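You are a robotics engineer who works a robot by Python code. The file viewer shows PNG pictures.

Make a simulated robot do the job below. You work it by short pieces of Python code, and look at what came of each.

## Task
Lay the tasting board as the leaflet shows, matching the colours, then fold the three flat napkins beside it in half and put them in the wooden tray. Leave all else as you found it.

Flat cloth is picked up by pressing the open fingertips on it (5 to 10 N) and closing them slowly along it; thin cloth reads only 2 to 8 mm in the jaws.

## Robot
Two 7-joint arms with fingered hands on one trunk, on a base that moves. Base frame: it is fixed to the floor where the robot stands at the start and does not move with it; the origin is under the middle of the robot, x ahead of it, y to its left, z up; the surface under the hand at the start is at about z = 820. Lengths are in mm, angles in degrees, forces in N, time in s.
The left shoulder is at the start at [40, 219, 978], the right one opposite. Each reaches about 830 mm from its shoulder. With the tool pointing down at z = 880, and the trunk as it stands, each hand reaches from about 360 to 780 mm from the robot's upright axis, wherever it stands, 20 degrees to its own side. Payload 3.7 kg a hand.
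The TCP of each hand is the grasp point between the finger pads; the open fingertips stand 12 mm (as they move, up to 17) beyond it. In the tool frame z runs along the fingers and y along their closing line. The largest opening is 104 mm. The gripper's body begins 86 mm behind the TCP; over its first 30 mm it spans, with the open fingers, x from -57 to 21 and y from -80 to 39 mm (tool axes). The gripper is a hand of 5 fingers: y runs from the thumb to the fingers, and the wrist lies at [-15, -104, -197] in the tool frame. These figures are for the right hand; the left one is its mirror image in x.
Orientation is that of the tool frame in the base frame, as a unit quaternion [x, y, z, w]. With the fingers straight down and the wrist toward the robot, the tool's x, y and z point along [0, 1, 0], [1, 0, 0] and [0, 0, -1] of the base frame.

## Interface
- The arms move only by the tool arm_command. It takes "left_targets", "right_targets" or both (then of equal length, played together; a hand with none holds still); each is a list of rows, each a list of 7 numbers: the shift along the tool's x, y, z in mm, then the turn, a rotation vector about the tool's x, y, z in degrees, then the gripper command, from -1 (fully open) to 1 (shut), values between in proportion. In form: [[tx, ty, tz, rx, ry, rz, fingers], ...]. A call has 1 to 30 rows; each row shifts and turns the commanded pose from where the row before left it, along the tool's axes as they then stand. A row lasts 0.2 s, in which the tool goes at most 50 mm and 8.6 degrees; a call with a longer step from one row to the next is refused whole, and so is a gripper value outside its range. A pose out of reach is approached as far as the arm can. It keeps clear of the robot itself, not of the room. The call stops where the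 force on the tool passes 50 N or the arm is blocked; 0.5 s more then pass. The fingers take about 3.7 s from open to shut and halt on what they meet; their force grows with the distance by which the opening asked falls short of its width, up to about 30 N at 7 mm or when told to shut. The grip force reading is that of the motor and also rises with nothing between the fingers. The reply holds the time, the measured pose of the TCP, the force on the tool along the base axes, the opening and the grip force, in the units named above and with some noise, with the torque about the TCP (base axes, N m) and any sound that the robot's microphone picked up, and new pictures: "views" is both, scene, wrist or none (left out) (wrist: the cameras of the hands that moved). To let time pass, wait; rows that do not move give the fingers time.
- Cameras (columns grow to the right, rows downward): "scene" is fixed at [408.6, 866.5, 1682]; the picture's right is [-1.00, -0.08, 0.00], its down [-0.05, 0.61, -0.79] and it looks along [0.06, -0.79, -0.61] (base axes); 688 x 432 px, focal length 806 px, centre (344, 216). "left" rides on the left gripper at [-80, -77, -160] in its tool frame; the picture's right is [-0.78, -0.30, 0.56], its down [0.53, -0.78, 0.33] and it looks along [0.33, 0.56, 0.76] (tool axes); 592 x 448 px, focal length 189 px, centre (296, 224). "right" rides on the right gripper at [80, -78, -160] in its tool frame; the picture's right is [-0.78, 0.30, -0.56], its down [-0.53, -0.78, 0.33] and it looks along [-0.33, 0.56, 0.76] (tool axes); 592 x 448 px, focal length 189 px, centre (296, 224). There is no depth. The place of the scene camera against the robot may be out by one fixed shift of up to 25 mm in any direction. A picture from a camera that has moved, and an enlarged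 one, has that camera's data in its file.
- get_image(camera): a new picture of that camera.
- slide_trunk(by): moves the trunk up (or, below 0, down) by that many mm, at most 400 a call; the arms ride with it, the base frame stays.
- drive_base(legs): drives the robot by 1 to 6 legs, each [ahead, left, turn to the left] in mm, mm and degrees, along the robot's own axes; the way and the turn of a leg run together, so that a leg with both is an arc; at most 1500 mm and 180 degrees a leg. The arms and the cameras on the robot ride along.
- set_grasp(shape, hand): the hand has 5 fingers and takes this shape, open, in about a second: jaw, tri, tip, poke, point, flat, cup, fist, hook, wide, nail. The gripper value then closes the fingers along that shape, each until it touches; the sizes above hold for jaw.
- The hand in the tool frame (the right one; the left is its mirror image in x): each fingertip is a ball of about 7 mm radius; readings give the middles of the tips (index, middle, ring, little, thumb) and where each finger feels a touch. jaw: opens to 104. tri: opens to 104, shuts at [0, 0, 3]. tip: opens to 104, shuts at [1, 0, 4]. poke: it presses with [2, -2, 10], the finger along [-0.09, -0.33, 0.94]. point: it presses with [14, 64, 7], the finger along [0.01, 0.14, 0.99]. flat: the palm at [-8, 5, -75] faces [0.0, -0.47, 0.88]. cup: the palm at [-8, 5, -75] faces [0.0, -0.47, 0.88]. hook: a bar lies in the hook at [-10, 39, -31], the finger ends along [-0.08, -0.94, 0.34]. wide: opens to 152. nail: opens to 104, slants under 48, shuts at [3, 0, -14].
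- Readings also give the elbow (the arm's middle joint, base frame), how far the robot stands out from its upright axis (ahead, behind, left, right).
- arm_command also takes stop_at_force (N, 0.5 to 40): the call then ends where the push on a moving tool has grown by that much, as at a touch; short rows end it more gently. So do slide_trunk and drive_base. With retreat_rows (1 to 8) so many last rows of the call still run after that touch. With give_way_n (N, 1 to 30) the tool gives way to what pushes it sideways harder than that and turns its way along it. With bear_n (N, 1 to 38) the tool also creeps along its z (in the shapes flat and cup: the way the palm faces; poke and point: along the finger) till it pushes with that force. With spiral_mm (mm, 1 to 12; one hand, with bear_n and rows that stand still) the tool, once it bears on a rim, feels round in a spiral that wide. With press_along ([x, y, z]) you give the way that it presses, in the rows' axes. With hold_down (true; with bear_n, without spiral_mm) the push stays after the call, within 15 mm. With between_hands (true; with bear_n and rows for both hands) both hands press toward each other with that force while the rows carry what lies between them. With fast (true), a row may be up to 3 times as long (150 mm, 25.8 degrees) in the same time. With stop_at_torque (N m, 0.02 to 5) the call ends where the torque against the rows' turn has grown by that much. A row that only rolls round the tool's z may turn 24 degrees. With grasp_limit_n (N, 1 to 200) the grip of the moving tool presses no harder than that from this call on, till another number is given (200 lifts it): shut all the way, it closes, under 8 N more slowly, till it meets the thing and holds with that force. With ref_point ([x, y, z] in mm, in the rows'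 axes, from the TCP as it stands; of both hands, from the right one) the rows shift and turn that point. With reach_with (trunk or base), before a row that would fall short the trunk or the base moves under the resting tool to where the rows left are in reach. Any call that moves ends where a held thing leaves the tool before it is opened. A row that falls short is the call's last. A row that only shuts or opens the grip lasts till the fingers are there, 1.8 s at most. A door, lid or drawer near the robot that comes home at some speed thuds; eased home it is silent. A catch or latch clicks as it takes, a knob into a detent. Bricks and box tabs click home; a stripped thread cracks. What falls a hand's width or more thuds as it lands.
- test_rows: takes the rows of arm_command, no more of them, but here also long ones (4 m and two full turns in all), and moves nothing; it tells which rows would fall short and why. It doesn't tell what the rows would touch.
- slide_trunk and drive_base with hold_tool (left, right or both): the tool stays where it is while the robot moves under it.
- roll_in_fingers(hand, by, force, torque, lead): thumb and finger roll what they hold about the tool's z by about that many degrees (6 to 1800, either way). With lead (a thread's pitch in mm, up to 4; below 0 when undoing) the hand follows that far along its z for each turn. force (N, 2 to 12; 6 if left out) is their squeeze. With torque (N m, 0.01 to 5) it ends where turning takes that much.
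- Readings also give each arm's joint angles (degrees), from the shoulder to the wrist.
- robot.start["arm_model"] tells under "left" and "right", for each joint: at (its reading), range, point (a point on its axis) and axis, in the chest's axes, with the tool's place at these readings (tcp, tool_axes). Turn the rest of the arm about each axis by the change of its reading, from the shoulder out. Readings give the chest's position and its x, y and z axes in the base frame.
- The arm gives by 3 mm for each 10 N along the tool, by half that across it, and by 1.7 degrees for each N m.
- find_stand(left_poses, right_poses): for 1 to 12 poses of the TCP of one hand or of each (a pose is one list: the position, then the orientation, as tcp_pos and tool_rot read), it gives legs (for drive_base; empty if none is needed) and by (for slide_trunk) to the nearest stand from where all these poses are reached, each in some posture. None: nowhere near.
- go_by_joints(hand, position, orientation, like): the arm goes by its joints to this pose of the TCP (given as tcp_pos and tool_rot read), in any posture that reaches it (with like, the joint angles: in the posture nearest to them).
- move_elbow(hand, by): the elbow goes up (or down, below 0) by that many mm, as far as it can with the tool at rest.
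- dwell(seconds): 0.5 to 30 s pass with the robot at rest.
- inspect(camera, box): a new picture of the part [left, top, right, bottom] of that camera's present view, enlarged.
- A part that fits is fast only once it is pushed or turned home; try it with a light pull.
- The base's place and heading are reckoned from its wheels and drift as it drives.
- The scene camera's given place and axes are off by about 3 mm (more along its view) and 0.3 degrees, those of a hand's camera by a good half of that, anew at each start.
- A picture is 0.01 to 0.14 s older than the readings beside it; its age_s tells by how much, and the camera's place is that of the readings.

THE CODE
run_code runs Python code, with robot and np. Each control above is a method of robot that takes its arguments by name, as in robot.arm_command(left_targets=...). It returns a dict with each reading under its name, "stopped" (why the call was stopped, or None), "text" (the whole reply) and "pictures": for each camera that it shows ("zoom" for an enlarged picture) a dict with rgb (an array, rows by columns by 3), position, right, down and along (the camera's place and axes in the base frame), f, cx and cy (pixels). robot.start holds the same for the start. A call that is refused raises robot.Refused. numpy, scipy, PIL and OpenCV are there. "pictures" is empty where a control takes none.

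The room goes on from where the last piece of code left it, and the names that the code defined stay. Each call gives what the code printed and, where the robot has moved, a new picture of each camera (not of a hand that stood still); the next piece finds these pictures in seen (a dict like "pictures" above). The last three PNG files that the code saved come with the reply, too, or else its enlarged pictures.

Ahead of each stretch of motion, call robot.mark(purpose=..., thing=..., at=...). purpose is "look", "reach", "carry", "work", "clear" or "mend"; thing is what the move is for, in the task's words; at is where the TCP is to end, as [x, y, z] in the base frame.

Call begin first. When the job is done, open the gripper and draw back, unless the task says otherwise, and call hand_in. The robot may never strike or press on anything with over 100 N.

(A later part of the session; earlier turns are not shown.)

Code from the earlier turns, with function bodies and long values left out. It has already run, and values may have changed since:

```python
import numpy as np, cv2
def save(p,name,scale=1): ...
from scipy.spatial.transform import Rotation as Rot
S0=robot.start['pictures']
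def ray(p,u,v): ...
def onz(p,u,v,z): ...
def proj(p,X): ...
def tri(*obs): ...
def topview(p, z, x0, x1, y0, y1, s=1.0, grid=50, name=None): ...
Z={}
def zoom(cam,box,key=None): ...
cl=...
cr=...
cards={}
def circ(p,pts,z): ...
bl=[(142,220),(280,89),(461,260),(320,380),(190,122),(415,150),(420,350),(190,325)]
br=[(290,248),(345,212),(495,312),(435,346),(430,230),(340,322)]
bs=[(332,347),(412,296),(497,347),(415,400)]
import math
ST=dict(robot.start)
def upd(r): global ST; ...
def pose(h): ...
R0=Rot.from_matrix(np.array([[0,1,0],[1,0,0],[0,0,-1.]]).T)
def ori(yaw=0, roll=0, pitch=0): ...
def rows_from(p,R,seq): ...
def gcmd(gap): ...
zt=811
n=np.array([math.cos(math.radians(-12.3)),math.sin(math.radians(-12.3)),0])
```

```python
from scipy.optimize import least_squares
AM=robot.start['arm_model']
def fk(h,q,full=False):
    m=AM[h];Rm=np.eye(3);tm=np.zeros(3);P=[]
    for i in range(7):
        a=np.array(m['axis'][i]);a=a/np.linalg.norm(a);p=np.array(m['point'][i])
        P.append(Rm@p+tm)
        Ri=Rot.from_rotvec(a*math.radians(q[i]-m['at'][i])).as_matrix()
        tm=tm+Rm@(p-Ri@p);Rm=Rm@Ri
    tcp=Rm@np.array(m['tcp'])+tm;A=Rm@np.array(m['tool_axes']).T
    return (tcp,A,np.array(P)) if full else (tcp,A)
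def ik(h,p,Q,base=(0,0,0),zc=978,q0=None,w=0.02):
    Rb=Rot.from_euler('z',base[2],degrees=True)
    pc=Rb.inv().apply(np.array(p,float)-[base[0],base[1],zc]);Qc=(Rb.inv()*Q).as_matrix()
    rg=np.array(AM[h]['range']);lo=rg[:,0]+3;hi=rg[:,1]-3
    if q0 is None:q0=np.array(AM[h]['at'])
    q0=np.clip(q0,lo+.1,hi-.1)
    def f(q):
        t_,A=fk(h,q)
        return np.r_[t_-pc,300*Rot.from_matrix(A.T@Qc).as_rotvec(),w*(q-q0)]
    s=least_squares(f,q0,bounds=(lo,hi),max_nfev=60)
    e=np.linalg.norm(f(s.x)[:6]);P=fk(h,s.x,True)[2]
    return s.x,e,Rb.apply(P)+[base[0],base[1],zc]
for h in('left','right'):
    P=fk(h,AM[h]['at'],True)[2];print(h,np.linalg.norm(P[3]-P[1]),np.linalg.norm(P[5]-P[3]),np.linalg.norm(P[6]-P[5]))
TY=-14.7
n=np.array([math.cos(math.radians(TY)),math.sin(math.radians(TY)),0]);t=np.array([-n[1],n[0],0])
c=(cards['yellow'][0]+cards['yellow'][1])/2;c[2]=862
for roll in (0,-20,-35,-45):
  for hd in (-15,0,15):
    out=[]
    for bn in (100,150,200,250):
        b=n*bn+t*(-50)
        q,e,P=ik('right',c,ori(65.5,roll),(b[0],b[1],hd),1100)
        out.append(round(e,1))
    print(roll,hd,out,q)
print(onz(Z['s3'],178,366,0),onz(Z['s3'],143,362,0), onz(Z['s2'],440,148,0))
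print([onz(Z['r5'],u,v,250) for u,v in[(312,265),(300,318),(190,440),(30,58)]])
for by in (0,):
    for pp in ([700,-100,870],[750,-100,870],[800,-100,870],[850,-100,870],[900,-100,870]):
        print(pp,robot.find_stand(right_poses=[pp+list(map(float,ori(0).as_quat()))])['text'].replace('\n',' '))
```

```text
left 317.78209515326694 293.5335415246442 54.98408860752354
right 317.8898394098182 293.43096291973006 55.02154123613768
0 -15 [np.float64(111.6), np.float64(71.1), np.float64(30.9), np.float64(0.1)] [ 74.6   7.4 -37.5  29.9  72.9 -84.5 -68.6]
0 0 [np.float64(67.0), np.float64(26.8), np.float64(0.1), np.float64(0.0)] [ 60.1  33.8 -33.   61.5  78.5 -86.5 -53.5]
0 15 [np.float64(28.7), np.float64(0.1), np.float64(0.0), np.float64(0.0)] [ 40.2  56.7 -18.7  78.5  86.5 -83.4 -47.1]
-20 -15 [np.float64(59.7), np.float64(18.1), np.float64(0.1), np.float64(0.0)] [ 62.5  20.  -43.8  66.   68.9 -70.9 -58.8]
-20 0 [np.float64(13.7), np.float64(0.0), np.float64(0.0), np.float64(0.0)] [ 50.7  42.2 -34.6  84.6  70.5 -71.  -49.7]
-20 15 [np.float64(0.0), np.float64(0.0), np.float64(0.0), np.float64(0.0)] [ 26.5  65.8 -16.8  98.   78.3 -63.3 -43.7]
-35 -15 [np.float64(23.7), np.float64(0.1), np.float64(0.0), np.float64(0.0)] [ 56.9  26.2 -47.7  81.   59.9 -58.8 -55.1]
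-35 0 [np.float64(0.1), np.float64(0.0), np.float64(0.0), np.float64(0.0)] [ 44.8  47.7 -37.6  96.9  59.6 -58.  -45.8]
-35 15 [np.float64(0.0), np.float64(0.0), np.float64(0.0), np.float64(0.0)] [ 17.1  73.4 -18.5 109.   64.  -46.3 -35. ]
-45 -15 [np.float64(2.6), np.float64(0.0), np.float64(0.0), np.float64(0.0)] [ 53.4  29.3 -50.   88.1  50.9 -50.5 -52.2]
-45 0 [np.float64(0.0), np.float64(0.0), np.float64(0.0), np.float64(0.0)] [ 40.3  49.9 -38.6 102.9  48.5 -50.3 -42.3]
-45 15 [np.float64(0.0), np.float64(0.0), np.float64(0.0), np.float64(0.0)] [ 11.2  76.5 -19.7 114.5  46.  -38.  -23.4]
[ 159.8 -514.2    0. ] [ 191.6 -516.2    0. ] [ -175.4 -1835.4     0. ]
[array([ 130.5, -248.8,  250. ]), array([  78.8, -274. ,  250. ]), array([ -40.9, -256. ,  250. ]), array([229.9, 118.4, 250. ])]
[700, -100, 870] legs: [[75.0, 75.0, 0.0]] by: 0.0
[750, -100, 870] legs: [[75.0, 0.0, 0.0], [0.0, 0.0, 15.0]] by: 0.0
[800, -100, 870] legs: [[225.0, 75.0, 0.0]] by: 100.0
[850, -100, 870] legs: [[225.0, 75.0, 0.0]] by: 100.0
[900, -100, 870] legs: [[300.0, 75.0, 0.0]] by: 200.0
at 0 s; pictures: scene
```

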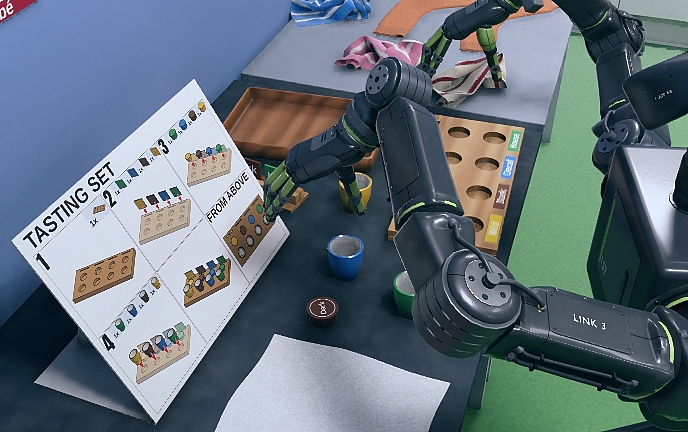

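```python
BY=-12.3
bn=np.array([math.cos(math.radians(BY)),math.sin(math.radians(BY)),0]);bt=np.array([-bn[1],bn[0],0])
COL={'yellow':0,'dark':1,'blue':2,'green':3}
slot={k:np.array([402.5,-226.5,835])-bt*96*i for k,i in COL.items()}
hcap={k:np.array([357,-217.5,835])-bt*96*i for k,i in COL.items()}
hcup={k:np.array([288,-202.5,835])-bt*96*i for k,i in COL.items()}
cc={k:(a+b)/2 for k,(a,b) in cards.items()}
def P7(p,Q):return [*map(float,p),*map(float,Q.as_quat())]
import time
for roll in (0,-15,-30,-40):
    for ks in (['yellow'],['blue'],['dark'],['green'],['green','dark'],['green','dark','blue','yellow']):
        L=[]
        for k in ks:
            L+= [P7(cc[k]+[0,0,-14],ori(65.5,roll)),P7(slot[k]+[0,0,26],ori(BY,roll))]
        t0=time.time()
        print(roll,ks,robot.find_stand(right_poses=L)['text'].replace('\n',' '),round(time.time()-t0,1))
```

```text
0 ['yellow'] legs: None by: None 0.5
0 ['blue'] legs: [[225.0, 0.0, 0.0], [0.0, 0.0, 15.0]] by: 200.0 0.5
0 ['dark'] legs: [[300.0, 150.0, 0.0]] by: 200.0 0.6
0 ['green'] legs: [[75.0, -75.0, 0.0]] by: 0.0 0.6
0 ['green', 'dark'] legs: [[300.0, 150.0, 0.0]] by: 200.0 0.5
0 ['green', 'dark', 'blue', 'yellow'] legs: None by: None 0.4
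-15 ['yellow'] legs: [[150.0, -150.0, 0.0], [0.0, 0.0, 15.0]] by: 200.0 0.5
-15 ['blue'] legs: [[300.0, 75.0, 0.0]] by: 200.0 0.6
-15 ['dark'] legs: [[75.0, -225.0, 0.0]] by: 100.0 0.6
-15 ['green'] legs: [[75.0, 0.0, 0.0]] by: 0.0 0.5
-15 ['green', 'dark'] legs: [[225.0, 150.0, 0.0]] by: 200.0 0.6
-15 ['green', 'dark', 'blue', 'yellow'] legs: None by: None 0.5
-30 ['yellow'] legs: [[150.0, -150.0, 0.0], [0.0, 0.0, 15.0]] by: 200.0 0.6
-30 ['blue'] legs: [[225.0, 150.0, 0.0]] by: 100.0 0.6
-30 ['dark'] legs: [[75.0, -75.0, 0.0]] by: -100.0 0.5
-30 ['green'] legs: [] by: 0.0 0.4
-30 ['green', 'dark'] legs: [[75.0, -75.0, 0.0]] by: -100.0 0.5
-30 ['green', 'dark', 'blue', 'yellow'] legs: [[0.0, -225.0, 0.0], [0.0, 0.0, 60.0]] by: -200.0 0.4
-40 ['yellow'] legs: [[150.0, -150.0, 0.0]] by: 100.0 0.6
-40 ['blue'] legs: [[75.0, -225.0, 0.0]] by: 100.0 0.7
-40 ['dark'] legs: [[75.0, 0.0, 0.0]] by: -100.0 0.5
-40 ['green'] legs: [] by: 0.0 0.3
-40 ['green', 'dark'] legs: [[75.0, 0.0, 0.0]] by: -100.0 0.5
-40 ['green', 'dark', 'blue', 'yellow'] legs: [[0.0, -225.0, 0.0], [0.0, 0.0, 60.0]] by: -200.0 0.6
at 0 s; pictures: scene
```

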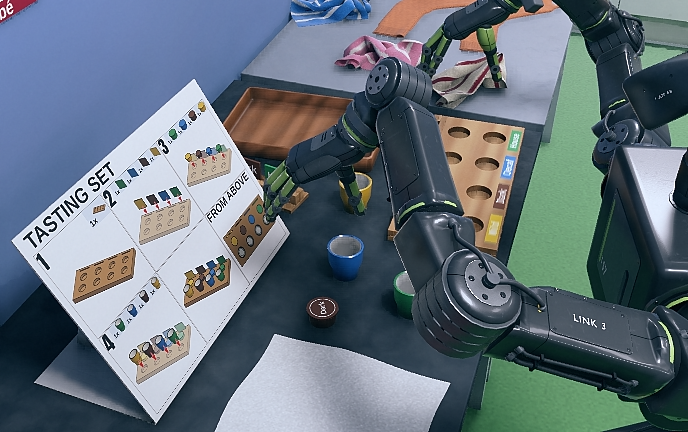

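```python
print('leaflet', [tri((S0['scene'],u,v),(S0['left'],a,b)) for (u,v,a,b) in [(12,240,148,154)]])
SO=np.array([-9,-9.5,10.])  # provisional scene camera offset
def wrist(h,p,Q):
    w=np.array([-15,-104,-197.]) if h=='right' else np.array([15,-104,-197.])
    return np.array(p)+Q.apply(w)
def shoulder(h,b,zc):
    return Rot.from_euler('z',b[2],degrees=True).apply([39.5,-217 if h=='right' else 221,0])+[b[0],b[1],zc]
res=[]
for zc in (1080,1130,1180,1230):
 for b_n in range(60,261,20):
  for b_t in range(-100,301,25):
   for hd in (-15,0,15,30):
    b=n*b_n+t*b_t;b=(b[0],b[1],hd);s=shoulder('right',b,zc)
    sc=[];rl=[]
    for k in COL:
        best=(-1e9,0)
        for roll in (-15,-25,-35,-45):
            d1=np.linalg.norm(wrist('right',cc[k]+[0,0,-14],ori(65.5,roll))-s)
            d2=np.linalg.norm(wrist('right',slot[k]+[0,0,26],ori(BY,roll))-s)
            m=min(605-d1,d2-200)
            if m>best[0]:best=(m,roll)
        sc.append(best[0]);rl.append(best[1])
    res.append((min(sc),zc,b_n,b_t,hd,rl))
res.sort(key=lambda r:-r[0])
for r in res[:25]:print(r)
```

```text
leaflet [(array([ 846. ,  182.8, 1090.8]), [2.693810327346409, 2.6938103273465535])]
(np.float64(71.75426287066205), 1230, 260, 275, 30, [-45, -35, -45, -45])
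(np.float64(68.64732855630388), 1230, 260, 250, 30, [-45, -15, -45, -45])
(np.float64(61.6161308258188), 1230, 240, 250, 30, [-45, -25, -45, -45])
(np.float64(60.08651167935943), 1230, 240, 275, 30, [-45, -35, -45, -45])
(np.float64(59.741829690503835), 1230, 260, 300, 15, [-45, -25, -45, -45])
(np.float64(58.81113236789366), 1230, 260, 225, 30, [-45, -15, -45, -45])
(np.float64(58.627958093026166), 1180, 260, 300, 30, [-45, -35, -45, -45])
(np.float64(56.42888244865878), 1180, 260, 275, 30, [-25, -15, -45, -45])
(np.float64(55.96754635019269), 1230, 260, 200, 30, [-15, -15, -35, -25])
(np.float64(55.95822447443487), 1230, 220, 250, 30, [-45, -25, -45, -45])
(np.float64(53.695863268096105), 1230, 260, 300, 30, [-45, -45, -45, -45])
(np.float64(51.68737415726196), 1230, 200, 250, 30, [-45, -25, -45, -45])
(np.float64(51.50509936258672), 1230, 240, 225, 30, [-45, -15, -45, -45])
(np.float64(51.31660007886737), 1180, 240, 300, 30, [-45, -35, -45, -45])
(np.float64(49.47395819163182), 1180, 260, 250, 30, [-15, -15, -45, -45])
(np.float64(49.09246850741448), 1080, 260, 300, 30, [-25, -25, -45, -45])
(np.float64(48.888381684271394), 1230, 240, 200, 30, [-15, -15, -35, -35])
(np.float64(48.79868266554894), 1230, 260, 275, 15, [-45, -15, -45, -45])
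(np.float64(48.65997505413574), 1230, 200, -25, -15, [-45, -45, -45, -45])
(np.float64(48.270108744566755), 1230, 140, -25, 0, [-45, -45, -45, -15])
(np.float64(48.09494041142307), 1130, 260, 300, 30, [-25, -25, -45, -45])
(np.float64(47.96889653289588), 1230, 140, -50, 0, [-45, -45, -45, -45])
(np.float64(47.94488303137655), 1230, 220, 275, 30, [-45, -35, -45, -45])
(np.float64(47.558202406322835), 1230, 240, 300, 15, [-45, -25, -45, -45])
(np.float64(46.870804538661275), 1230, 100, -75, 15, [-45, -45, -45, -45])
at 0 s; pictures: none, as the robot has not moved
```

```python
def marg(h,q):
    rg=np.array(AM[h]['range']);return float(np.min(np.minimum(q-rg[:,0],rg[:,1]-q)))
def ikm(h,p,Q,base,zc,q0=None):
    # IK maximizing joint margin softly
    Rb=Rot.from_euler('z',base[2],degrees=True)
    pc=Rb.inv().apply(np.array(p,float)-[base[0],base[1],zc]);Qc=(Rb.inv()*Q).as_matrix()
    rg=np.array(AM[h]['range']);lo=rg[:,0];hi=rg[:,1];mid=(lo+hi)/2;hw=(hi-lo)/2
    q0=np.array(AM[h]['at']) if q0 is None else q0
    def f(q):
        t_,A=fk(h,q)
        return np.r_[t_-pc,300*Rot.from_matrix(A.T@Qc).as_rotvec(),3*((q-mid)/hw)**4]
    s=least_squares(f,np.clip(q0,lo+1,hi-1),bounds=(lo,hi),max_nfev=40)
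    P=fk(h,s.x,True)[2]
    return s.x,float(np.linalg.norm(f(s.x)[:6])),Rb.apply(P)+[base[0],base[1],zc]
for (b_n,b_t,hd,zc) in [(150,-25,0,1230),(190,0,0,1230),(190,50,0,1180),(170,0,0,1150)]:
    b=n*b_n+t*b_t;b=(b[0],b[1],hd);print('stand',np.round(b),zc)
    for k in COL:
        s=''
        for roll in (-20,-30,-40):
            q,e,P=ikm('right',cc[k]+[0,0,-14],ori(65.5,roll),b,zc);q2,e2,P2=ikm('right',slot[k]+[0,0,26],ori(BY,roll),b,zc)
            s+=f' | {roll}: {e:.0f}/{marg("right",q):.0f} {e2:.0f}/{marg("right",q2):.0f}'
        print(k,s,q2.round(0),P2[3].round(0))
```

```text
stand [139. -62.   0.] 1230
yellow  | -20: 0/24 0/6 | -30: 0/44 0/12 | -40: 0/55 0/16 [-21.  -7. -38. 125. -71. -96.  13.] [  80. -227.  933.]
dark  | -20: 0/56 12/0 | -30: 0/49 0/2 | -40: 0/45 0/7 [-29.   2. -25. 137. -60. -88.  10.] [  39. -283.  945.]
blue  | -20: 0/62 17/0 | -30: 0/66 10/0 | -40: 0/63 0/1 [ -29.   42.  -24.  143.  -33. -100.   36.] [  75. -485. 1012.]
green  | -20: 0/39 0/4 | -30: 0/33 0/3 | -40: 0/30 0/3 [ -4.  87. -63. 141. -13. -93.  83.] [ 185. -595. 1196.]
stand [184. -48.   0.] 1230
yellow  | -20: 0/50 0/0 | -30: 0/61 0/6 | -40: 0/67 0/13 [-31.  -4. -40. 131. -75. -93.  16.] [  75. -229.  952.]
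dark  | -20: 0/46 33/0 | -30: 0/40 14/0 | -40: 0/36 0/2 [-36.  14. -30. 142. -59. -93.  20.] [  57. -334.  969.]
blue  | -20: 0/65 27/0 | -30: 0/58 23/0 | -40: 0/52 9/0 [ -37.   52.  -29.  144.  -35. -101.   51.] [ 115. -511. 1061.]
green  | -20: 0/30 0/4 | -30: 0/25 0/2 | -40: 0/22 0/2 [ -3.  92. -77. 142. -21. -92.  92.] [ 228. -583. 1223.]
stand [196.   0.   0.] 1180
yellow  | -20: 0/53 56/0 | -30: 0/62 31/0 | -40: 0/69 5/0 [-34.  -3. -37. 144. -74. -93.   5.] [  74. -188.  909.]
dark  | -20: 0/43 83/0 | -30: 0/36 67/0 | -40: 0/31 44/0 [-35.  19. -25. 144. -56. -96.  19.] [  76. -312.  923.]
blue  | -20: 0/62 43/0 | -30: 0/54 54/0 | -40: 0/48 48/0 [  39.   83. -115.  144.  -17. -104.   88.] [ 265. -530. 1133.]
green  | -20: 0/26 0/5 | -30: 0/21 0/1 | -40: 0/17 3/0 [ 12. 110. -92. 144. -22. -77.  98.] [ 216. -522. 1270.]
stand [164. -43.   0.] 1150
yellow  | -20: 0/50 38/0 | -30: 0/61 12/0 | -40: 0/69 0/3 [ -23.  -12.  -43.  141.  -80. -100.   -3.] [  97. -184.  862.]
dark  | -20: 0/44 86/0 | -30: 0/37 64/0 | -40: 0/32 39/0 [-28.  -5. -27. 144. -69. -92.  -3.] [  74. -223.  863.]
blue  | -20: 0/58 81/0 | -30: 0/56 84/0 | -40: 0/49 68/0 [-31.  24. -11. 144. -41. -96.  14.] [  70. -386.  891.]
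green  | -20: 0/27 20/0 | -30: 0/21 38/0 | -40: 0/17 46/0 [  61.  107. -120.  144.  -11.  -77.   74.] [ 131. -568. 1181.]
at 0 s; pictures: none, as the robot has not moved
```

```python
t0=time.time()
for (b_n,b_t,hd,zc) in [(110,-25,0,1225),(110,-50,0,1225),(120,25,0,1225),(100,-25,10,1225),(80,-50,10,1200)]:
    b=n*b_n+t*b_t;b=(b[0],b[1],hd);print('stand',np.round(b),zc)
    for k in COL:
        s=''
        for roll in (-25,-35,-45):
            q,e,P=ikm('right',cc[k]+[0,0,-14],ori(65.5,roll),b,zc);q2,e2,P2=ikm('right',slot[k]+[0,0,26],ori(BY,roll),b,zc)
            s+=f' | {roll}: {e:.0f}/{marg("right",q):.0f} {e2:.0f}/{marg("right",q2):.0f}'
        print(k,s,q2.round(0),P2[3].round(0))
print(time.time()-t0)
```

```text
stand [100. -52.   0.] 1225
yellow  | -25: 13/6 0/12 | -35: 0/26 0/16 | -45: 0/41 0/15 [-13.  -8. -35. 119. -71. -97.   9.] [  83. -212.  918.]
dark  | -25: 0/63 1/3 | -35: 0/56 0/7 | -45: 0/52 0/13 [-20.   2. -24. 131. -60. -92.   6.] [  48. -275.  922.]
blue  | -25: 0/54 0/1 | -35: 0/60 0/3 | -45: 0/67 0/7 [ -19.   41.  -26.  137.  -32. -104.   30.] [  77. -469.  987.]
green  | -25: 0/44 0/7 | -35: 0/39 0/6 | -45: 0/36 0/8 [-10.  81. -47. 136.  -9. -95.  69.] [ 142. -580. 1159.]
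stand [ 94. -76.   0.] 1225
yellow  | -25: 13/6 0/15 | -35: 0/26 0/14 | -45: 0/41 0/12 [-11. -11. -38. 115. -72. -99.  10.] [  90. -224.  919.]
dark  | -25: 0/63 0/5 | -35: 0/57 0/10 | -45: 0/52 0/16 [-19.  -2. -26. 128. -64. -91.   5.] [  46. -272.  921.]
blue  | -25: 0/54 0/1 | -35: 0/58 0/3 | -45: 0/62 0/8 [ -20.   27.  -23.  136.  -41. -100.   19.] [  51. -430.  951.]
green  | -25: 0/45 0/5 | -35: 0/40 0/5 | -45: 0/37 0/7 [-31.  59. -16. 137. -19. -95.  46.] [  64. -563. 1072.]
stand [122.  -6.   0.] 1225
yellow  | -25: 7/6 0/5 | -35: 0/32 0/10 | -45: 0/45 0/17 [-20.  -4. -30. 127. -68. -93.   7.] [  71. -191.  923.]
dark  | -25: 0/61 4/0 | -35: 0/54 0/3 | -45: 0/50 0/8 [-25.  13. -20. 136. -51. -92.  10.] [  48. -287.  936.]
blue  | -25: 0/57 0/1 | -35: 0/67 0/2 | -45: 0/69 0/5 [-28.  55. -21. 139. -24. -99.  43.] [  90. -479. 1052.]
green  | -25: 0/42 0/11 | -35: 0/37 0/9 | -45: 0/34 0/10 [  3.  92. -68. 134. -10. -86.  82.] [ 170. -541. 1221.]
stand [ 90. -50.  10.] 1225
yellow  | -25: 0/22 0/7 | -35: 0/42 0/13 | -45: 0/52 0/15 [-17.  -8. -27. 124. -71. -98.  10.] [  86. -217.  921.]
dark  | -25: 0/56 5/0 | -35: 0/50 0/3 | -45: 0/46 0/9 [-26.   3. -16. 135. -59. -93.   9.] [  49. -288.  932.]
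blue  | -25: 0/63 8/0 | -35: 0/70 0/0 | -45: 0/65 0/4 [ -32.   45.  -17.  140.  -30. -105.   41.] [ 101. -493. 1024.]
green  | -25: 0/39 0/6 | -35: 0/34 0/5 | -45: 0/31 0/6 [  0.  91. -70. 138.  -7. -96.  90.] [ 229. -568. 1214.]
stand [ 65. -69.  10.] 1200
yellow  | -25: 4/7 0/9 | -35: 0/35 0/13 | -45: 0/48 0/12 [ -10.  -11.  -28.  122.  -73. -101.    5.] [  96. -214.  893.]
dark  | -25: 0/59 4/0 | -35: 0/53 0/4 | -45: 0/48 0/9 [-19.  -4. -16. 135. -62. -94.   1.] [  54. -264.  896.]
blue  | -25: 0/59 17/0 | -35: 0/68 7/0 | -45: 0/67 0/2 [ -26.   31.  -11.  142.  -35. -105.   21.] [  69. -452.  946.]
green  | -25: 0/41 0/2 | -35: 0/36 0/2 | -45: 0/32 0/3 [  3.  91. -64. 141.  -1. -99.  83.] [ 206. -587. 1187.]
6.552091360092163
at 0 s; pictures: none, as the robot has not moved
```

```python
for (b_n,b_t,hd,zc) in [(0,0,0,1150),(0,0,0,1225),(40,-25,0,1150),(40,-25,0,1225),(60,-40,0,1225)]:
    b=n*b_n+t*b_t;b=(b[0],b[1],hd);print('stand',np.round(b),zc)
    for k in COL:
        s=''
        for roll in (-20,-30,-40):
            q,e,P=ikm('right',cc[k]+[0,0,-14],ori(65.5,roll),b,zc);q2,e2,P2=ikm('right',slot[k]+[0,0,26],ori(BY,roll),b,zc)
            s+=f' | {roll}: {e:.0f}/{marg("right",q):.0f} {e2:.0f}/{marg("right",q2):.0f}'
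        print(k,s,q2.round(0),P2[3].round(0))
# mask of own hand in left camera
im=S0['left']['rgb'];mL=np.zeros(im.shape[:2],np.uint8)
cv2.fillPoly(mL,[np.array([(0,258),(170,225),(235,185),(295,200),(285,228),(262,245),(335,315),(322,335),(235,290),(185,370),(150,448),(0,448)])],1)
CAM={'left':(np.array([-80,-77,-160.]),np.array([[-0.78,-0.30,0.56],[0.53,-0.78,0.33],[0.33,0.56,0.76]])),
     'right':(np.array([80,-78,-160.]),np.array([[-0.78,0.30,-0.56],[-0.53,-0.78,0.33],[-0.33,0.56,0.76]]))}
def camat(h,p,Q):
    o,A=CAM[h];B=Q.apply(A)
    return dict(position=np.array(p)+Q.apply(o),right=B[0],down=B[1],along=B[2],f=188.7,cx=296,cy=224)
def vismap(p,Q):
    c=camat('left',p,Q);L=[]
    for nn in range(950,250,-100):
        s=''
        for tt in range(1300,-200,-50):
            X=n*nn+t*tt+[0,0,812];u,v=proj(c,X)
            ok=(X-c['position'])@c['along']>0 and 0<=u<592 and 0<=v<448
            s+=('#' if mL[int(v),int(u)] else '.') if ok else ' '
        L.append('|'+s+'|')
    print('\n'.join(L))
for p,Q in [((420,420,1260),ori(30)),((380,480,1260),ori(50)),((400,480,1260),ori(30,-20))]:
    print(p,ikm('left',p,Q,(0,0,0),1200)[:2]);vismap(p,Q)
```

```text
stand [0. 0. 0.] 1150
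yellow  | -20: 103/6 0/14 | -30: 80/6 0/14 | -40: 60/6 0/14 [   8.   -9.  -20.  121.  -56. -101.   -8.] [ 102. -161.  844.]
dark  | -20: 0/35 0/9 | -30: 0/52 0/10 | -40: 0/61 0/9 [  91.   49. -122.  130.   36. -106.   85.] [ 259. -447. 1146.]
blue  | -20: 42/6 0/11 | -30: 18/6 0/10 | -40: 0/20 0/12 [  46.   74.  -73.  132.   16. -101.   57.] [ 122. -516. 1082.]
green  | -20: 0/56 0/19 | -30: 0/63 0/17 | -40: 0/56 0/16 [  8.  92. -38. 128.  18. -79.  58.] [  55. -535. 1151.]
stand [0. 0. 0.] 1225
yellow  | -20: 117/6 0/14 | -30: 96/6 0/21 | -40: 77/6 0/20 [  3.  -3. -23. 112. -52. -95.   6.] [  73. -194.  911.]
dark  | -20: 0/18 0/17 | -30: 0/42 0/14 | -40: 0/53 0/13 [   4.   27.  -27.  121.  -27. -102.   21.] [  77. -352.  941.]
blue  | -20: 56/6 0/18 | -30: 34/6 0/19 | -40: 14/6 0/20 [ 24.  66. -60. 124.   4. -95.  57.] [ 108. -501. 1100.]
green  | -20: 0/61 0/26 | -30: 0/65 0/24 | -40: 0/64 0/24 [ 14.  82. -54. 120.   7. -76.  62.] [  66. -529. 1172.]
stand [ 32. -34.   0.] 1150
yellow  | -20: 69/6 0/10 | -30: 45/6 0/15 | -40: 24/6 0/11 [   3.  -12.  -27.  123.  -63. -103.   -6.] [ 108. -178.  844.]
dark  | -20: 0/53 0/3 | -30: 0/63 0/6 | -40: 0/66 0/10 [ -2.  -6. -13. 134. -52. -98. -15.] [  80. -217.  835.]
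blue  | -20: 9/6 0/2 | -30: 0/34 0/3 | -40: 0/49 0/5 [  53.   71.  -84.  139.   16. -109.   65.] [ 172. -544. 1079.]
green  | -20: 0/60 0/10 | -30: 0/52 0/7 | -40: 0/46 0/7 [  4.  92. -39. 137.  14. -86.  64.] [  87. -569. 1151.]
stand [ 32. -34.   0.] 1225
yellow  | -20: 83/6 0/18 | -30: 61/6 0/18 | -40: 42/6 0/16 [ -2.  -7. -28. 115. -58. -96.   8.] [  79. -207.  911.]
dark  | -20: 0/48 0/11 | -30: 0/58 0/12 | -40: 0/62 0/19 [ -9.   1. -15. 125. -48. -89.   1.] [  41. -250.  910.]
blue  | -20: 23/6 0/11 | -30: 1/12 0/12 | -40: 0/37 0/14 [  -6.   46.  -25.  130.  -16. -100.   33.] [  65. -473.  998.]
green  | -20: 0/67 0/17 | -30: 0/59 0/16 | -40: 0/54 0/16 [ 10.  82. -55. 128.   3. -84.  66.] [  94. -563. 1168.]
stand [ 48. -54.   0.] 1225
yellow  | -20: 66/6 0/15 | -30: 44/6 0/17 | -40: 25/6 0/15 [ -4.  -8. -31. 115. -61. -98.   9.] [  83. -217.  913.]
dark  | -20: 0/57 0/9 | -30: 0/60 0/12 | -40: 0/63 0/17 [-11.  -1. -18. 127. -52. -90.   2.] [  43. -261.  911.]
blue  | -20: 6/7 0/7 | -30: 0/34 0/9 | -40: 0/48 0/11 [  -6.   46.  -30.  132.  -18. -104.   36.] [  82. -491.  996.]
green  | -20: 0/61 0/13 | -30: 0/54 0/12 | -40: 0/49 0/13 [  9.  80. -56. 131.   0. -89.  67.] [ 109. -581. 1159.]
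(420, 420, 1260) (array([ 139.8,   71. ,  -99.2,  102.4,  -98.8,  104.1, -126.7]), 0.03350942263490329)
|......................        |
|......................        |
|......................        |
|.......................       |
|####...................       |
|########...............       |
|#######................       |
(380, 480, 1260) (array([ 145.6,   75.5, -103.3,  102.7, -106.1,  114.6, -117.8]), 0.06374826064335144)
|.................             |
|.................             |
|..................            |
|...................           |
|....................          |
|.....................         |
|......................        |
(400, 480, 1260) (array([ 119.7,   86. ,  -72.3,   97.6,  -93.7,   97. , -133.7]), 0.028649511415912102)
|..........................    |
|..........................    |
|..........................    |
|..........................    |
|.########.................    |
|#########................     |
|#########................     |
at 0 s; pictures: none, as the robot has not moved
```

```python
from scipy.spatial.transform import Slerp
def dense(p0,R0_,wps,blend=40):
    P=[np.array(p0,float)]+[np.array(w[0],float) for w in wps];Rs=[R0_]+[w[1] for w in wps]
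    L=[max(np.linalg.norm(P[i+1]-P[i]),np.degrees((Rs[i].inv()*Rs[i+1]).magnitude())*50/8.6,1e-3) for i in range(len(P)-1)]
    s=np.r_[0,np.cumsum(L)];N=max(int(s[-1]/1.0),8);u=np.linspace(0,s[-1],N+1)
    X=np.stack([np.interp(u,s,[p[k] for p in P]) for k in range(3)],1)
    q=Slerp(s,Rot.concatenate(Rs))(u).as_quat()
    for i in range(1,len(q)):
        if q[i]@q[i-1]<0:q[i]*=-1
    w=int(min(blend,N/2-1))
    if w>1 and len(wps)>1:
        def sm(A):
            B=np.r_[2*A[0]-A[w:0:-1],A,2*A[-1]-A[-2:-w-2:-1]]
            k=np.ones(2*w+1)/(2*w+1)
            return np.stack([np.convolve(B[:,j],k,'valid') for j in range(A.shape[1])],1)
        X=sm(X);q=sm(q);q/=np.linalg.norm(q,axis=1)[:,None]
        X[0]=P[0];X[-1]=P[-1]
    Rr=Rot.from_quat(q)
    d=np.maximum(np.linalg.norm(np.diff(X,axis=0),axis=1),np.degrees((Rr[:-1].inv()*Rr[1:]).magnitude())*50/8.6)
    return X,Rr,np.r_[0,np.cumsum(d+1e-9)]
def prof(nr):
    v=np.ones(nr)
    if nr>=6: v[0]=.5;v[-1]=.35;v[-2]=.7
    elif nr>=3: v[0]=.7;v[-1]=.55
    return np.cumsum(v)/v.sum(),1/v.sum()
def nrows(S,step):
    nr=1
    while prof(nr)[1]*S>step:nr+=1
    return nr
GR={'left':-1.,'right':-1.}
def plan(h,wps,step=42,nr=None,g=None,blend=30,start=None):
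    p,R=start if start else pose(h)
    X,Rr,s=dense(p,R,wps,blend)
    if nr is None:nr=nrows(s[-1],step)
    f=prof(nr)[0]*s[-1];f[-1]=s[-1]
    Pp=np.stack([np.interp(f,s,X[:,k]) for k in range(3)],1);Rq=Slerp(s,Rr)(f)
    g=GR[h] if g is None else g
    return [(Pp[i],Rq[i],g) for i in range(nr)]
def show(r,hs=('left','right')):
    print('t',r['time_s'],'stopped',r['stopped'])
    for h in hs:
        p,R=pose(h);e=(R*R0.inv()).as_euler('ZXY',degrees=True)
        print(h,p,'ypr',e,'F',r[h+'_force'],'gap',r[h+'_finger_gap'],'gf',r[h+'_gripper_force'],'q',r[h+'_joint angles'],'elb',r[h+'_elbow'])
    print('base',r['robot x, y, heading'],'chest',r['chest position'])
    ex=[l for l in r['text'].split('\n') if not any(l.startswith(k) for k in robot.start.keys())]
    if ex:print('|'.join(ex)[:600])
def run(left=None,right=None,quiet=False,**kw):
    a={}
    for h,s in(('left',left),('right',right)):
        if s:
            a[h+'_targets']=rows_from(*pose(h),s);GR[h]=s[-1][2]
    N=len(next(iter(a.values())))
    for i in range(0,N,30):
        r=upd(robot.arm_command(**{k:v[i:i+30] for k,v in a.items()},**kw))
        if r['stopped']:break
    if not quiet:show(r,[k.split('_')[0] for k in a])
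    return r
def test(left=None,right=None):
    a={}
    for h,s in(('left',left),('right',right)):
        if s:a[h+'_targets']=rows_from(*pose(h),s)[:30]
    r=robot.test_rows(**a);print('TEST',r['text'][:500]);return r
robot.mark(purpose='reach',thing='cards',at=[307,-388,1266])
r=upd(robot.slide_trunk(by=245));show(r)
s=plan('left',[((400,430,1260),ori(20,-15))]);test(left=s)
```

```text
t 3.5 stopped None
left [ 517.4  -19.1 1246.4] ypr [ 0.2  0.2 -0.4] F [0.0, -0.1, -0.2] gap 103.5 gf 0.1 q [111.8, 11.2, -77.3, 82.9, -106.7, 97.6, -111.1] elb [331.0, 262.1, 1345.1]
right [ 308.6 -388.  1265.3] ypr [-0.2  0.1 -0.1] F [0.1, 0.0, -0.4] gap 103.8 gf 0.2 q [41.3, 97.9, 9.9, 119.7, 103.9, -98.1, 31.1] elb [24.0, -533.1, 1272.0]
base [0.5, -1.1, -0.0] chest [1.9, -2.5, 1222.8]
TEST every row is in reach
left fingertips at the last pose, as now bent (base frame): [[455.0, 444.0, 1260.0], [451.0, 460.0, 1255.0], [446.0, 477.0, 1254.0], [436.0, 494.0, 1268.0], [343.0, 410.0, 1259.0]]
at 4 s; pictures: scene, right, left
```

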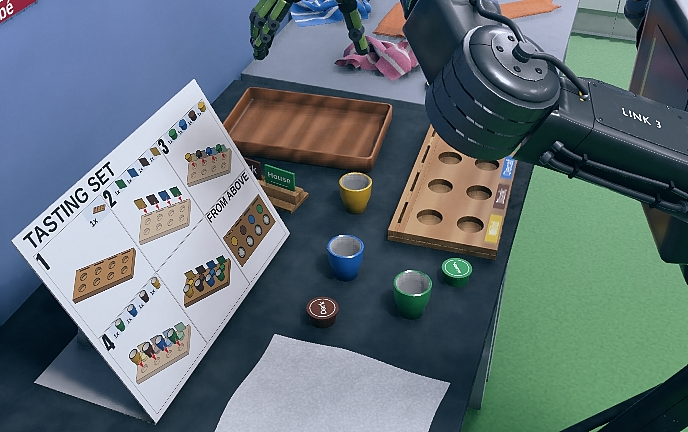

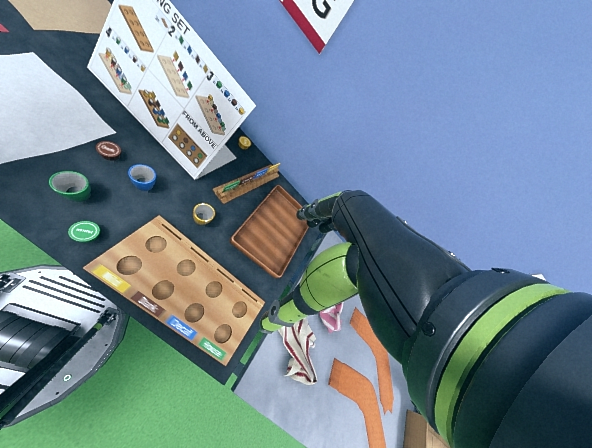

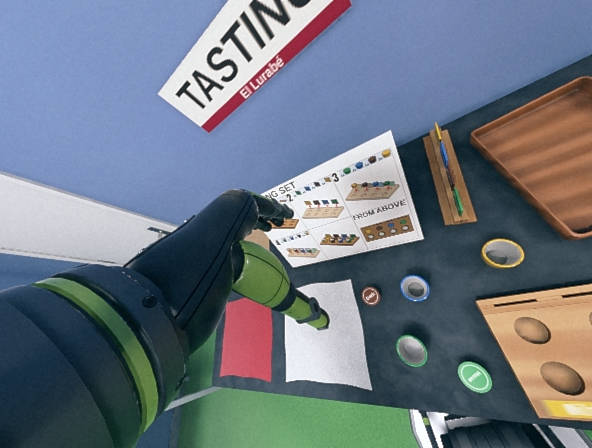

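```python
S1=dict(seen)
topview(S1['left'],812,150,1200,-650,900,0.75,100,'t_left.png')
topview(S1['right'],812,50,1200,-750,800,0.7,100,'t_right.png')
zoom('right',[80,210,270,370],'r6');zoom('left',[470,275,592,420],'l6');zoom('scene',[375,130,530,262],'s6')
zoom('right',[205,120,305,205],'r7');zoom('left',[410,115,500,230],'l7');zoom('scene',[225,140,325,220],'s7')
zoom('right',[40,130,170,250],'r8');zoom('left',[350,230,530,400],'l8');zoom('scene',[295,165,485,330],'s8')
save(Z['s8'],'a.png')
```

```text
at 4 s; pictures: t_left.png, t_right.png, a.png
```

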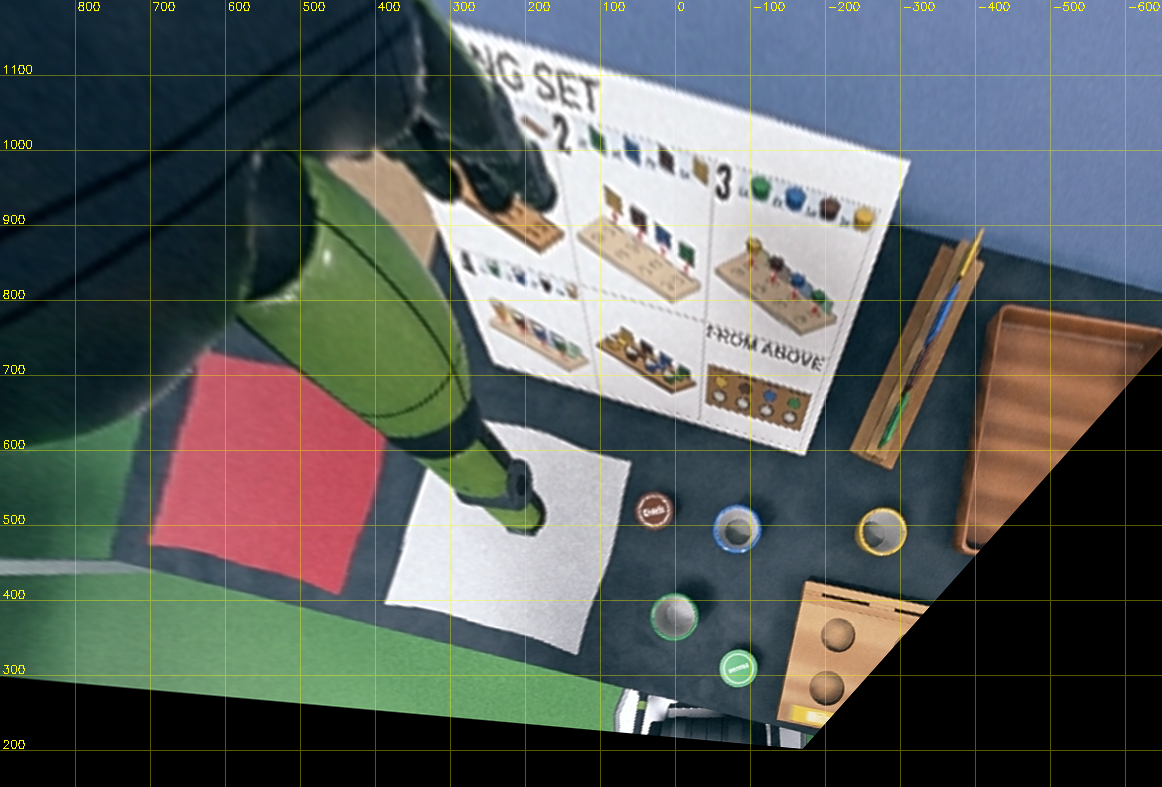

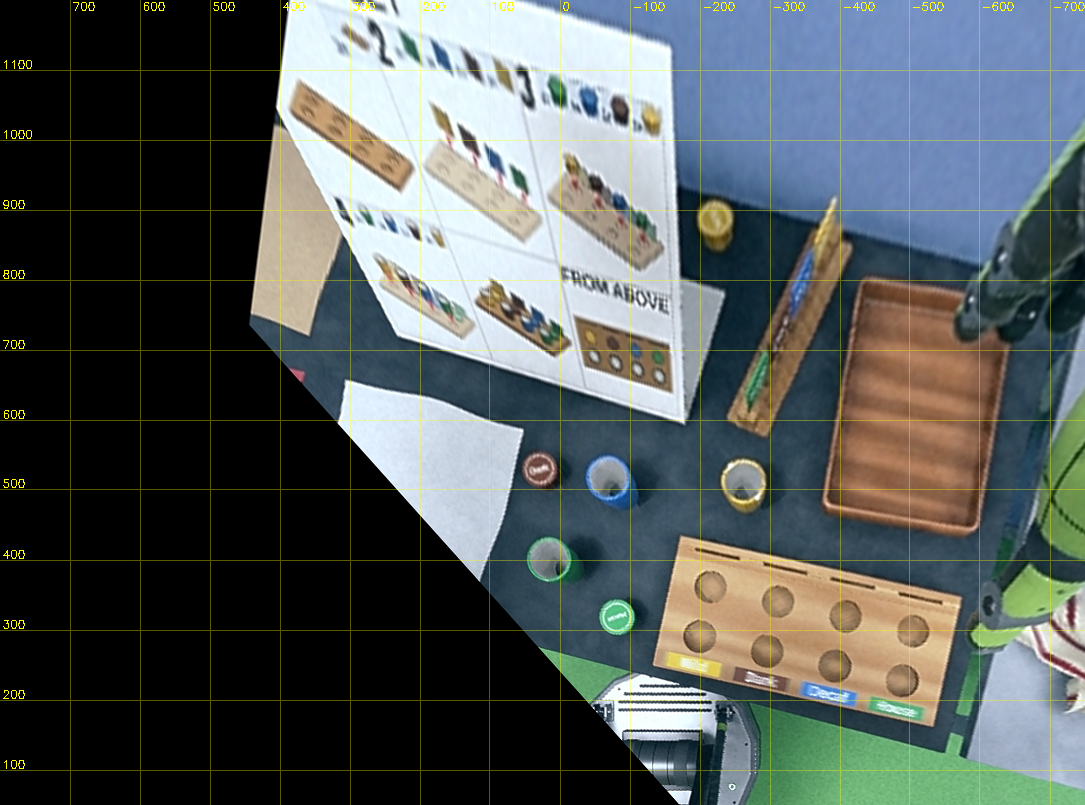

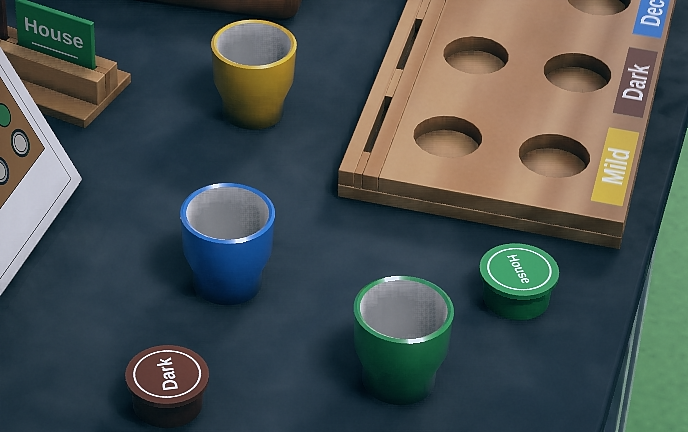

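```python
robot.mark(purpose='look',thing='dark cup and blue capsule',at=[470,470,1260])
s=plan('left',[((470,470,1260),ori(5,-15))]);test(left=s)
r=run(left=s)
```

```text
TEST every row is in reach
left fingertips at the last pose, as now bent (base frame): [[527.0, 469.0, 1260.0], [526.0, 485.0, 1255.0], [526.0, 503.0, 1254.0], [521.0, 522.0, 1269.0], [410.0, 465.0, 1259.0]]
t 7.5 stopped None
left [ 468.2  471.  1261.7] ypr [  5. -15.   0.] F [-0.2, -0.5, -0.1] gap 103.5 gf 0.4 q [102.6, 74.4, -60.1, 78.9, -88.8, 92.8, -163.9] elb [137.1, 520.3, 1255.0]
base [0.5, -1.1, -0.0] chest [0.8, 0.2, 1222.9]
left joints allow a turn about the tool's z of: [0.0, -110.0]
at 8 s; pictures: scene, left
```

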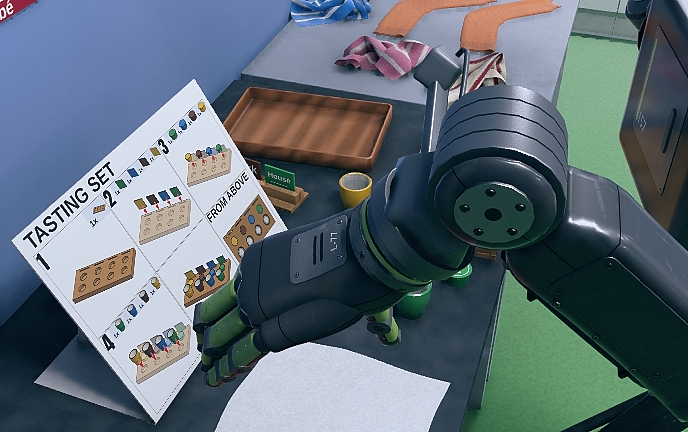

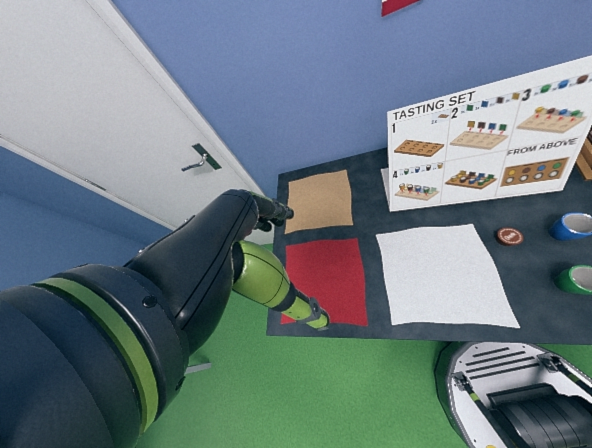

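```python
S2=dict(seen)
zoom('left',[260,150,530,345],'l9')
zoom('left',[350,130,440,215],'l10')
topview(Z['l9'],812,300,1100,0,800,1.0,100,'t_left.png')
print('leaflet top right',tri((S1['left'],392,131),(S1['right'],256,106)), 'top left', tri((S2['left'],388,111),(S0['left'],148,154)))
save(Z['l10'],'a.png');save(Z['l9'],'b.png')
```

```text
leaflet top right (array([ 741.5, -221.2, 1074.3]), [2.5920792922803813, 2.5920792922803813]) top left (array([ 849.2,  187.8, 1086.8]), [1.240753757740256, 1.2407537577402115])
at 8 s; pictures: t_left.png, a.png, b.png
```

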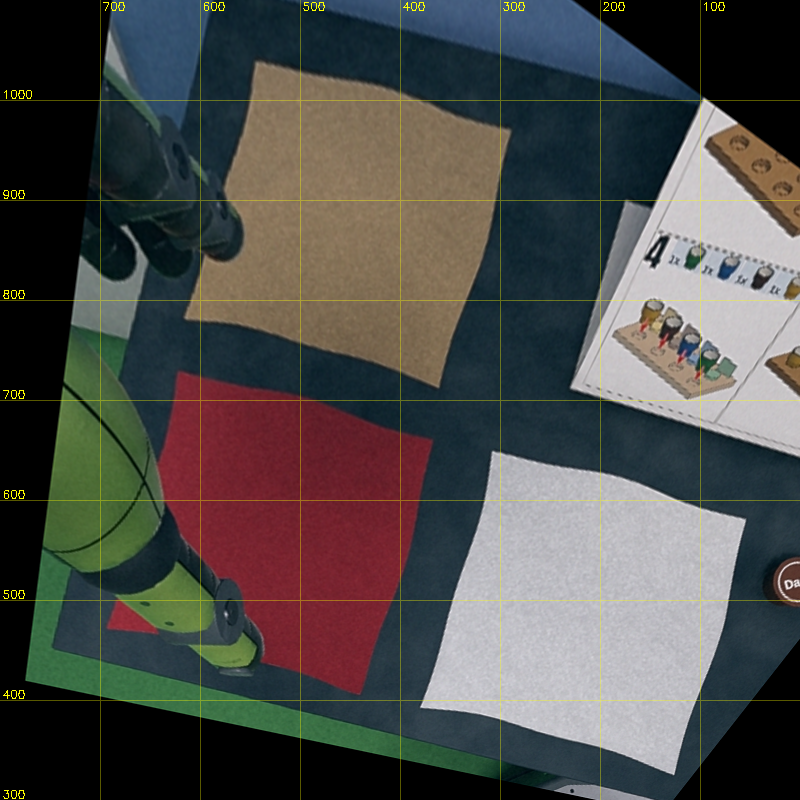

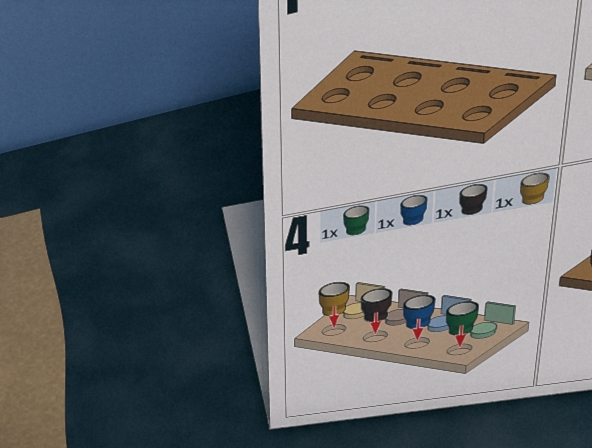

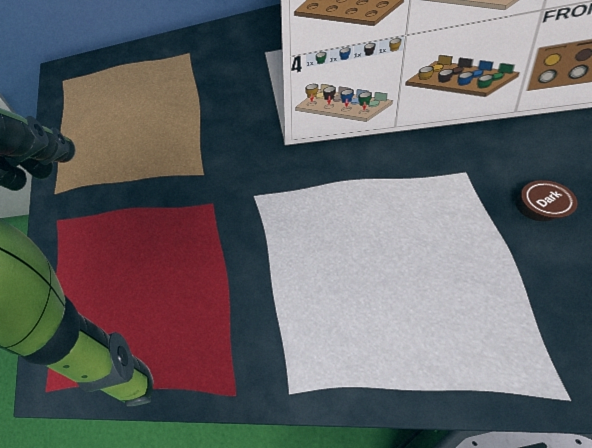

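```python
ROLL=-35
gp=cc['green']+[0,0,-12]
robot.mark(purpose='reach',thing='green card',at=list(map(float,gp)))
r=upd(robot.drive_base(legs=[[40,-50,0]]));show(r,[])
r=upd(robot.set_grasp(shape='tri',hand='right'));print(r['right_fingertips'])
sR=plan('right',[((520,-350,1080),ori(45,-25)),(gp+[0,0,60],ori(65.5,ROLL))],g=gcmd(36))
sL=plan('left',[((470,380,1050),ori(-10,0))],nr=len(sR))
test(left=sL,right=sR)
```

```text
t 9.1 stopped None
base [40.7, -50.1, -0.1] chest [43.2, -53.2, 1222.9]
[[8.9, 59.1, 3.0], [-9.0, 59.8, 3.8], [-25.6, -5.6, -52.8], [-37.5, -8.9, -56.4], [-0.3, -59.4, 1.8]]
TEST every row is in reach
left fingertips at the last pose, as now bent (base frame): [[526.0, 364.0, 1047.0], [530.0, 381.0, 1046.0], [534.0, 397.0, 1050.0], [534.0, 412.0, 1069.0], [412.0, 390.0, 1048.0]]
right fingertips at the last pose, as now bent (base frame): [[641.0, -226.0, 916.0], [655.0, -231.0, 926.0], [611.0, -283.0, 981.0], [617.0, -289.0, 991.0], [599.0, -335.0, 922.0]]
at 10 s; pictures: scene, right, left
```

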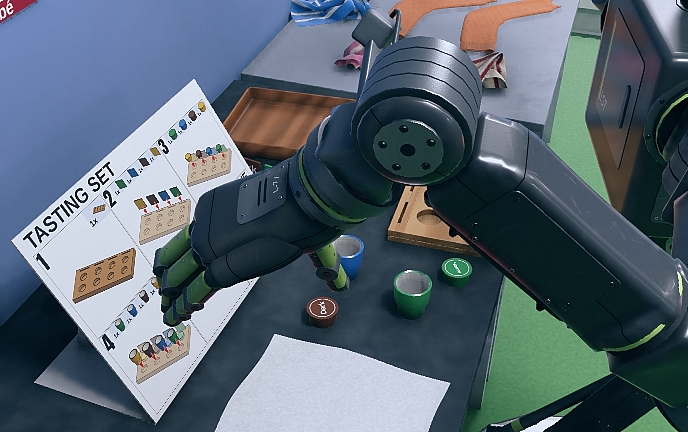

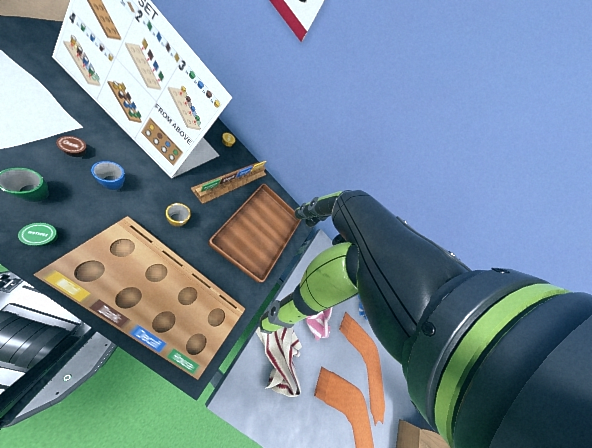

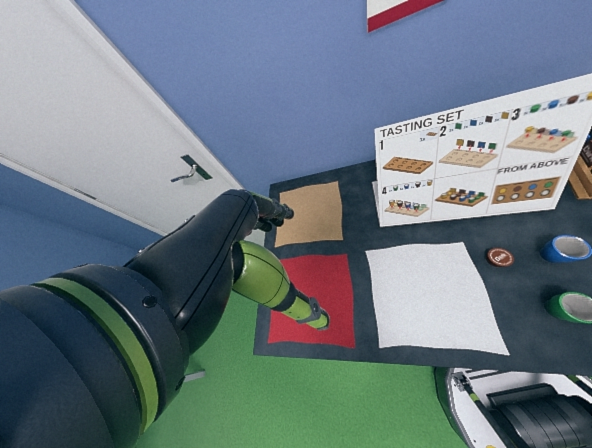

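```python
r=run(left=sL,right=sR);print(r['right_fingertips'])
zoom('right',[200,180,400,330],'g1');
```

```text
t 14.0 stopped None
left [ 470.1  381.  1050.2] ypr [-10.   -0.1   0.2] F [0.1, 0.1, 0.0] gap 103.8 gf 0.1 q [77.3, 92.9, -72.8, 111.1, -93.8, 57.5, -169.9] elb [85.1, 485.8, 1228.0]
right [ 622.9 -279.5  922.7] ypr [ 65.6 -34.9   0.2] F [0.1, -0.4, 0.2] gap 36.2 gf 0.1 q [-66.3, 143.9, 26.1, 98.0, -16.3, -12.5, 86.2] elb [327.0, -449.9, 1312.1]
base [40.4, -49.9, -0.1] chest [42.5, -49.4, 1222.7]
left joints allow a turn about the tool's z of: [0.0, -340.0]|right joints allow a turn about the tool's z of: [10.0, -20.0]
[[9.3, 25.2, 4.1], [-8.7, 25.0, 4.3], [-25.3, -7.7, -55.1], [-36.1, -8.2, -61.8], [-0.2, -26.1, 3.2]]
at 14 s; pictures: scene, right, left, 091_zoom.png
```

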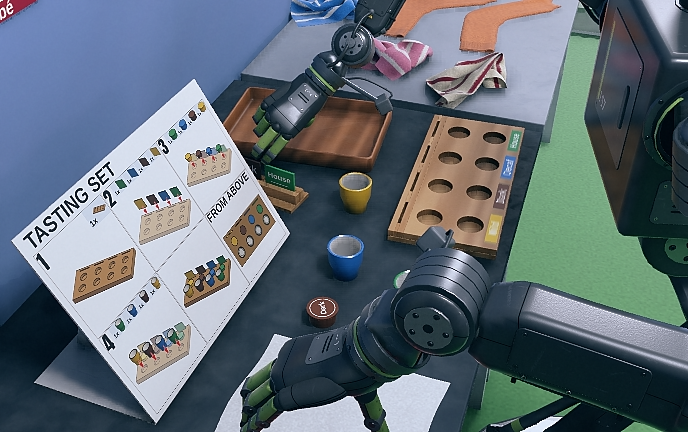

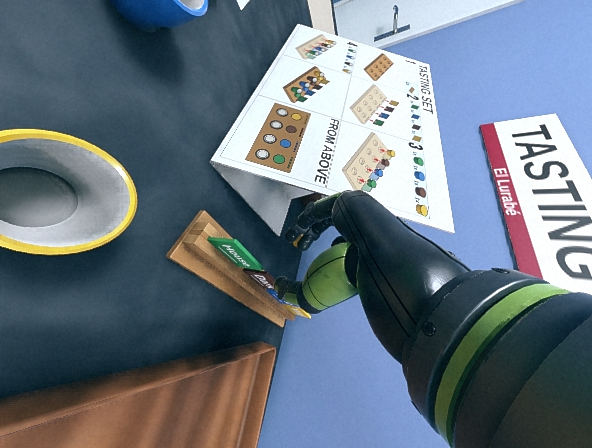

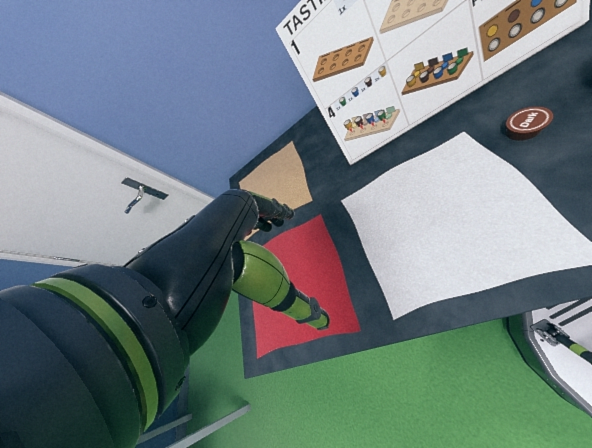

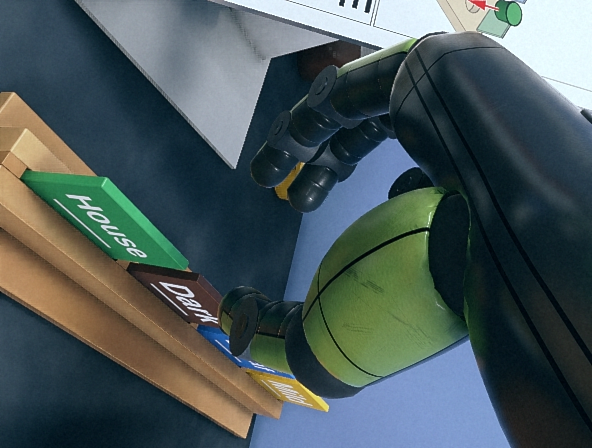

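```python
S3=dict(seen)
p=zoom('right',[270,170,350,230],'h1')
im=np.clip(255*(p['rgb']/255.)**0.55,0,255).astype(np.uint8);save(im,'a.png')
p=zoom('right',[190,220,290,295],'g2');save(p,'b.png')
p=zoom('scene',[225,120,335,215],'g3');save(p,'c.png')
```

```text
at 14 s; pictures: a.png, b.png, c.png
```

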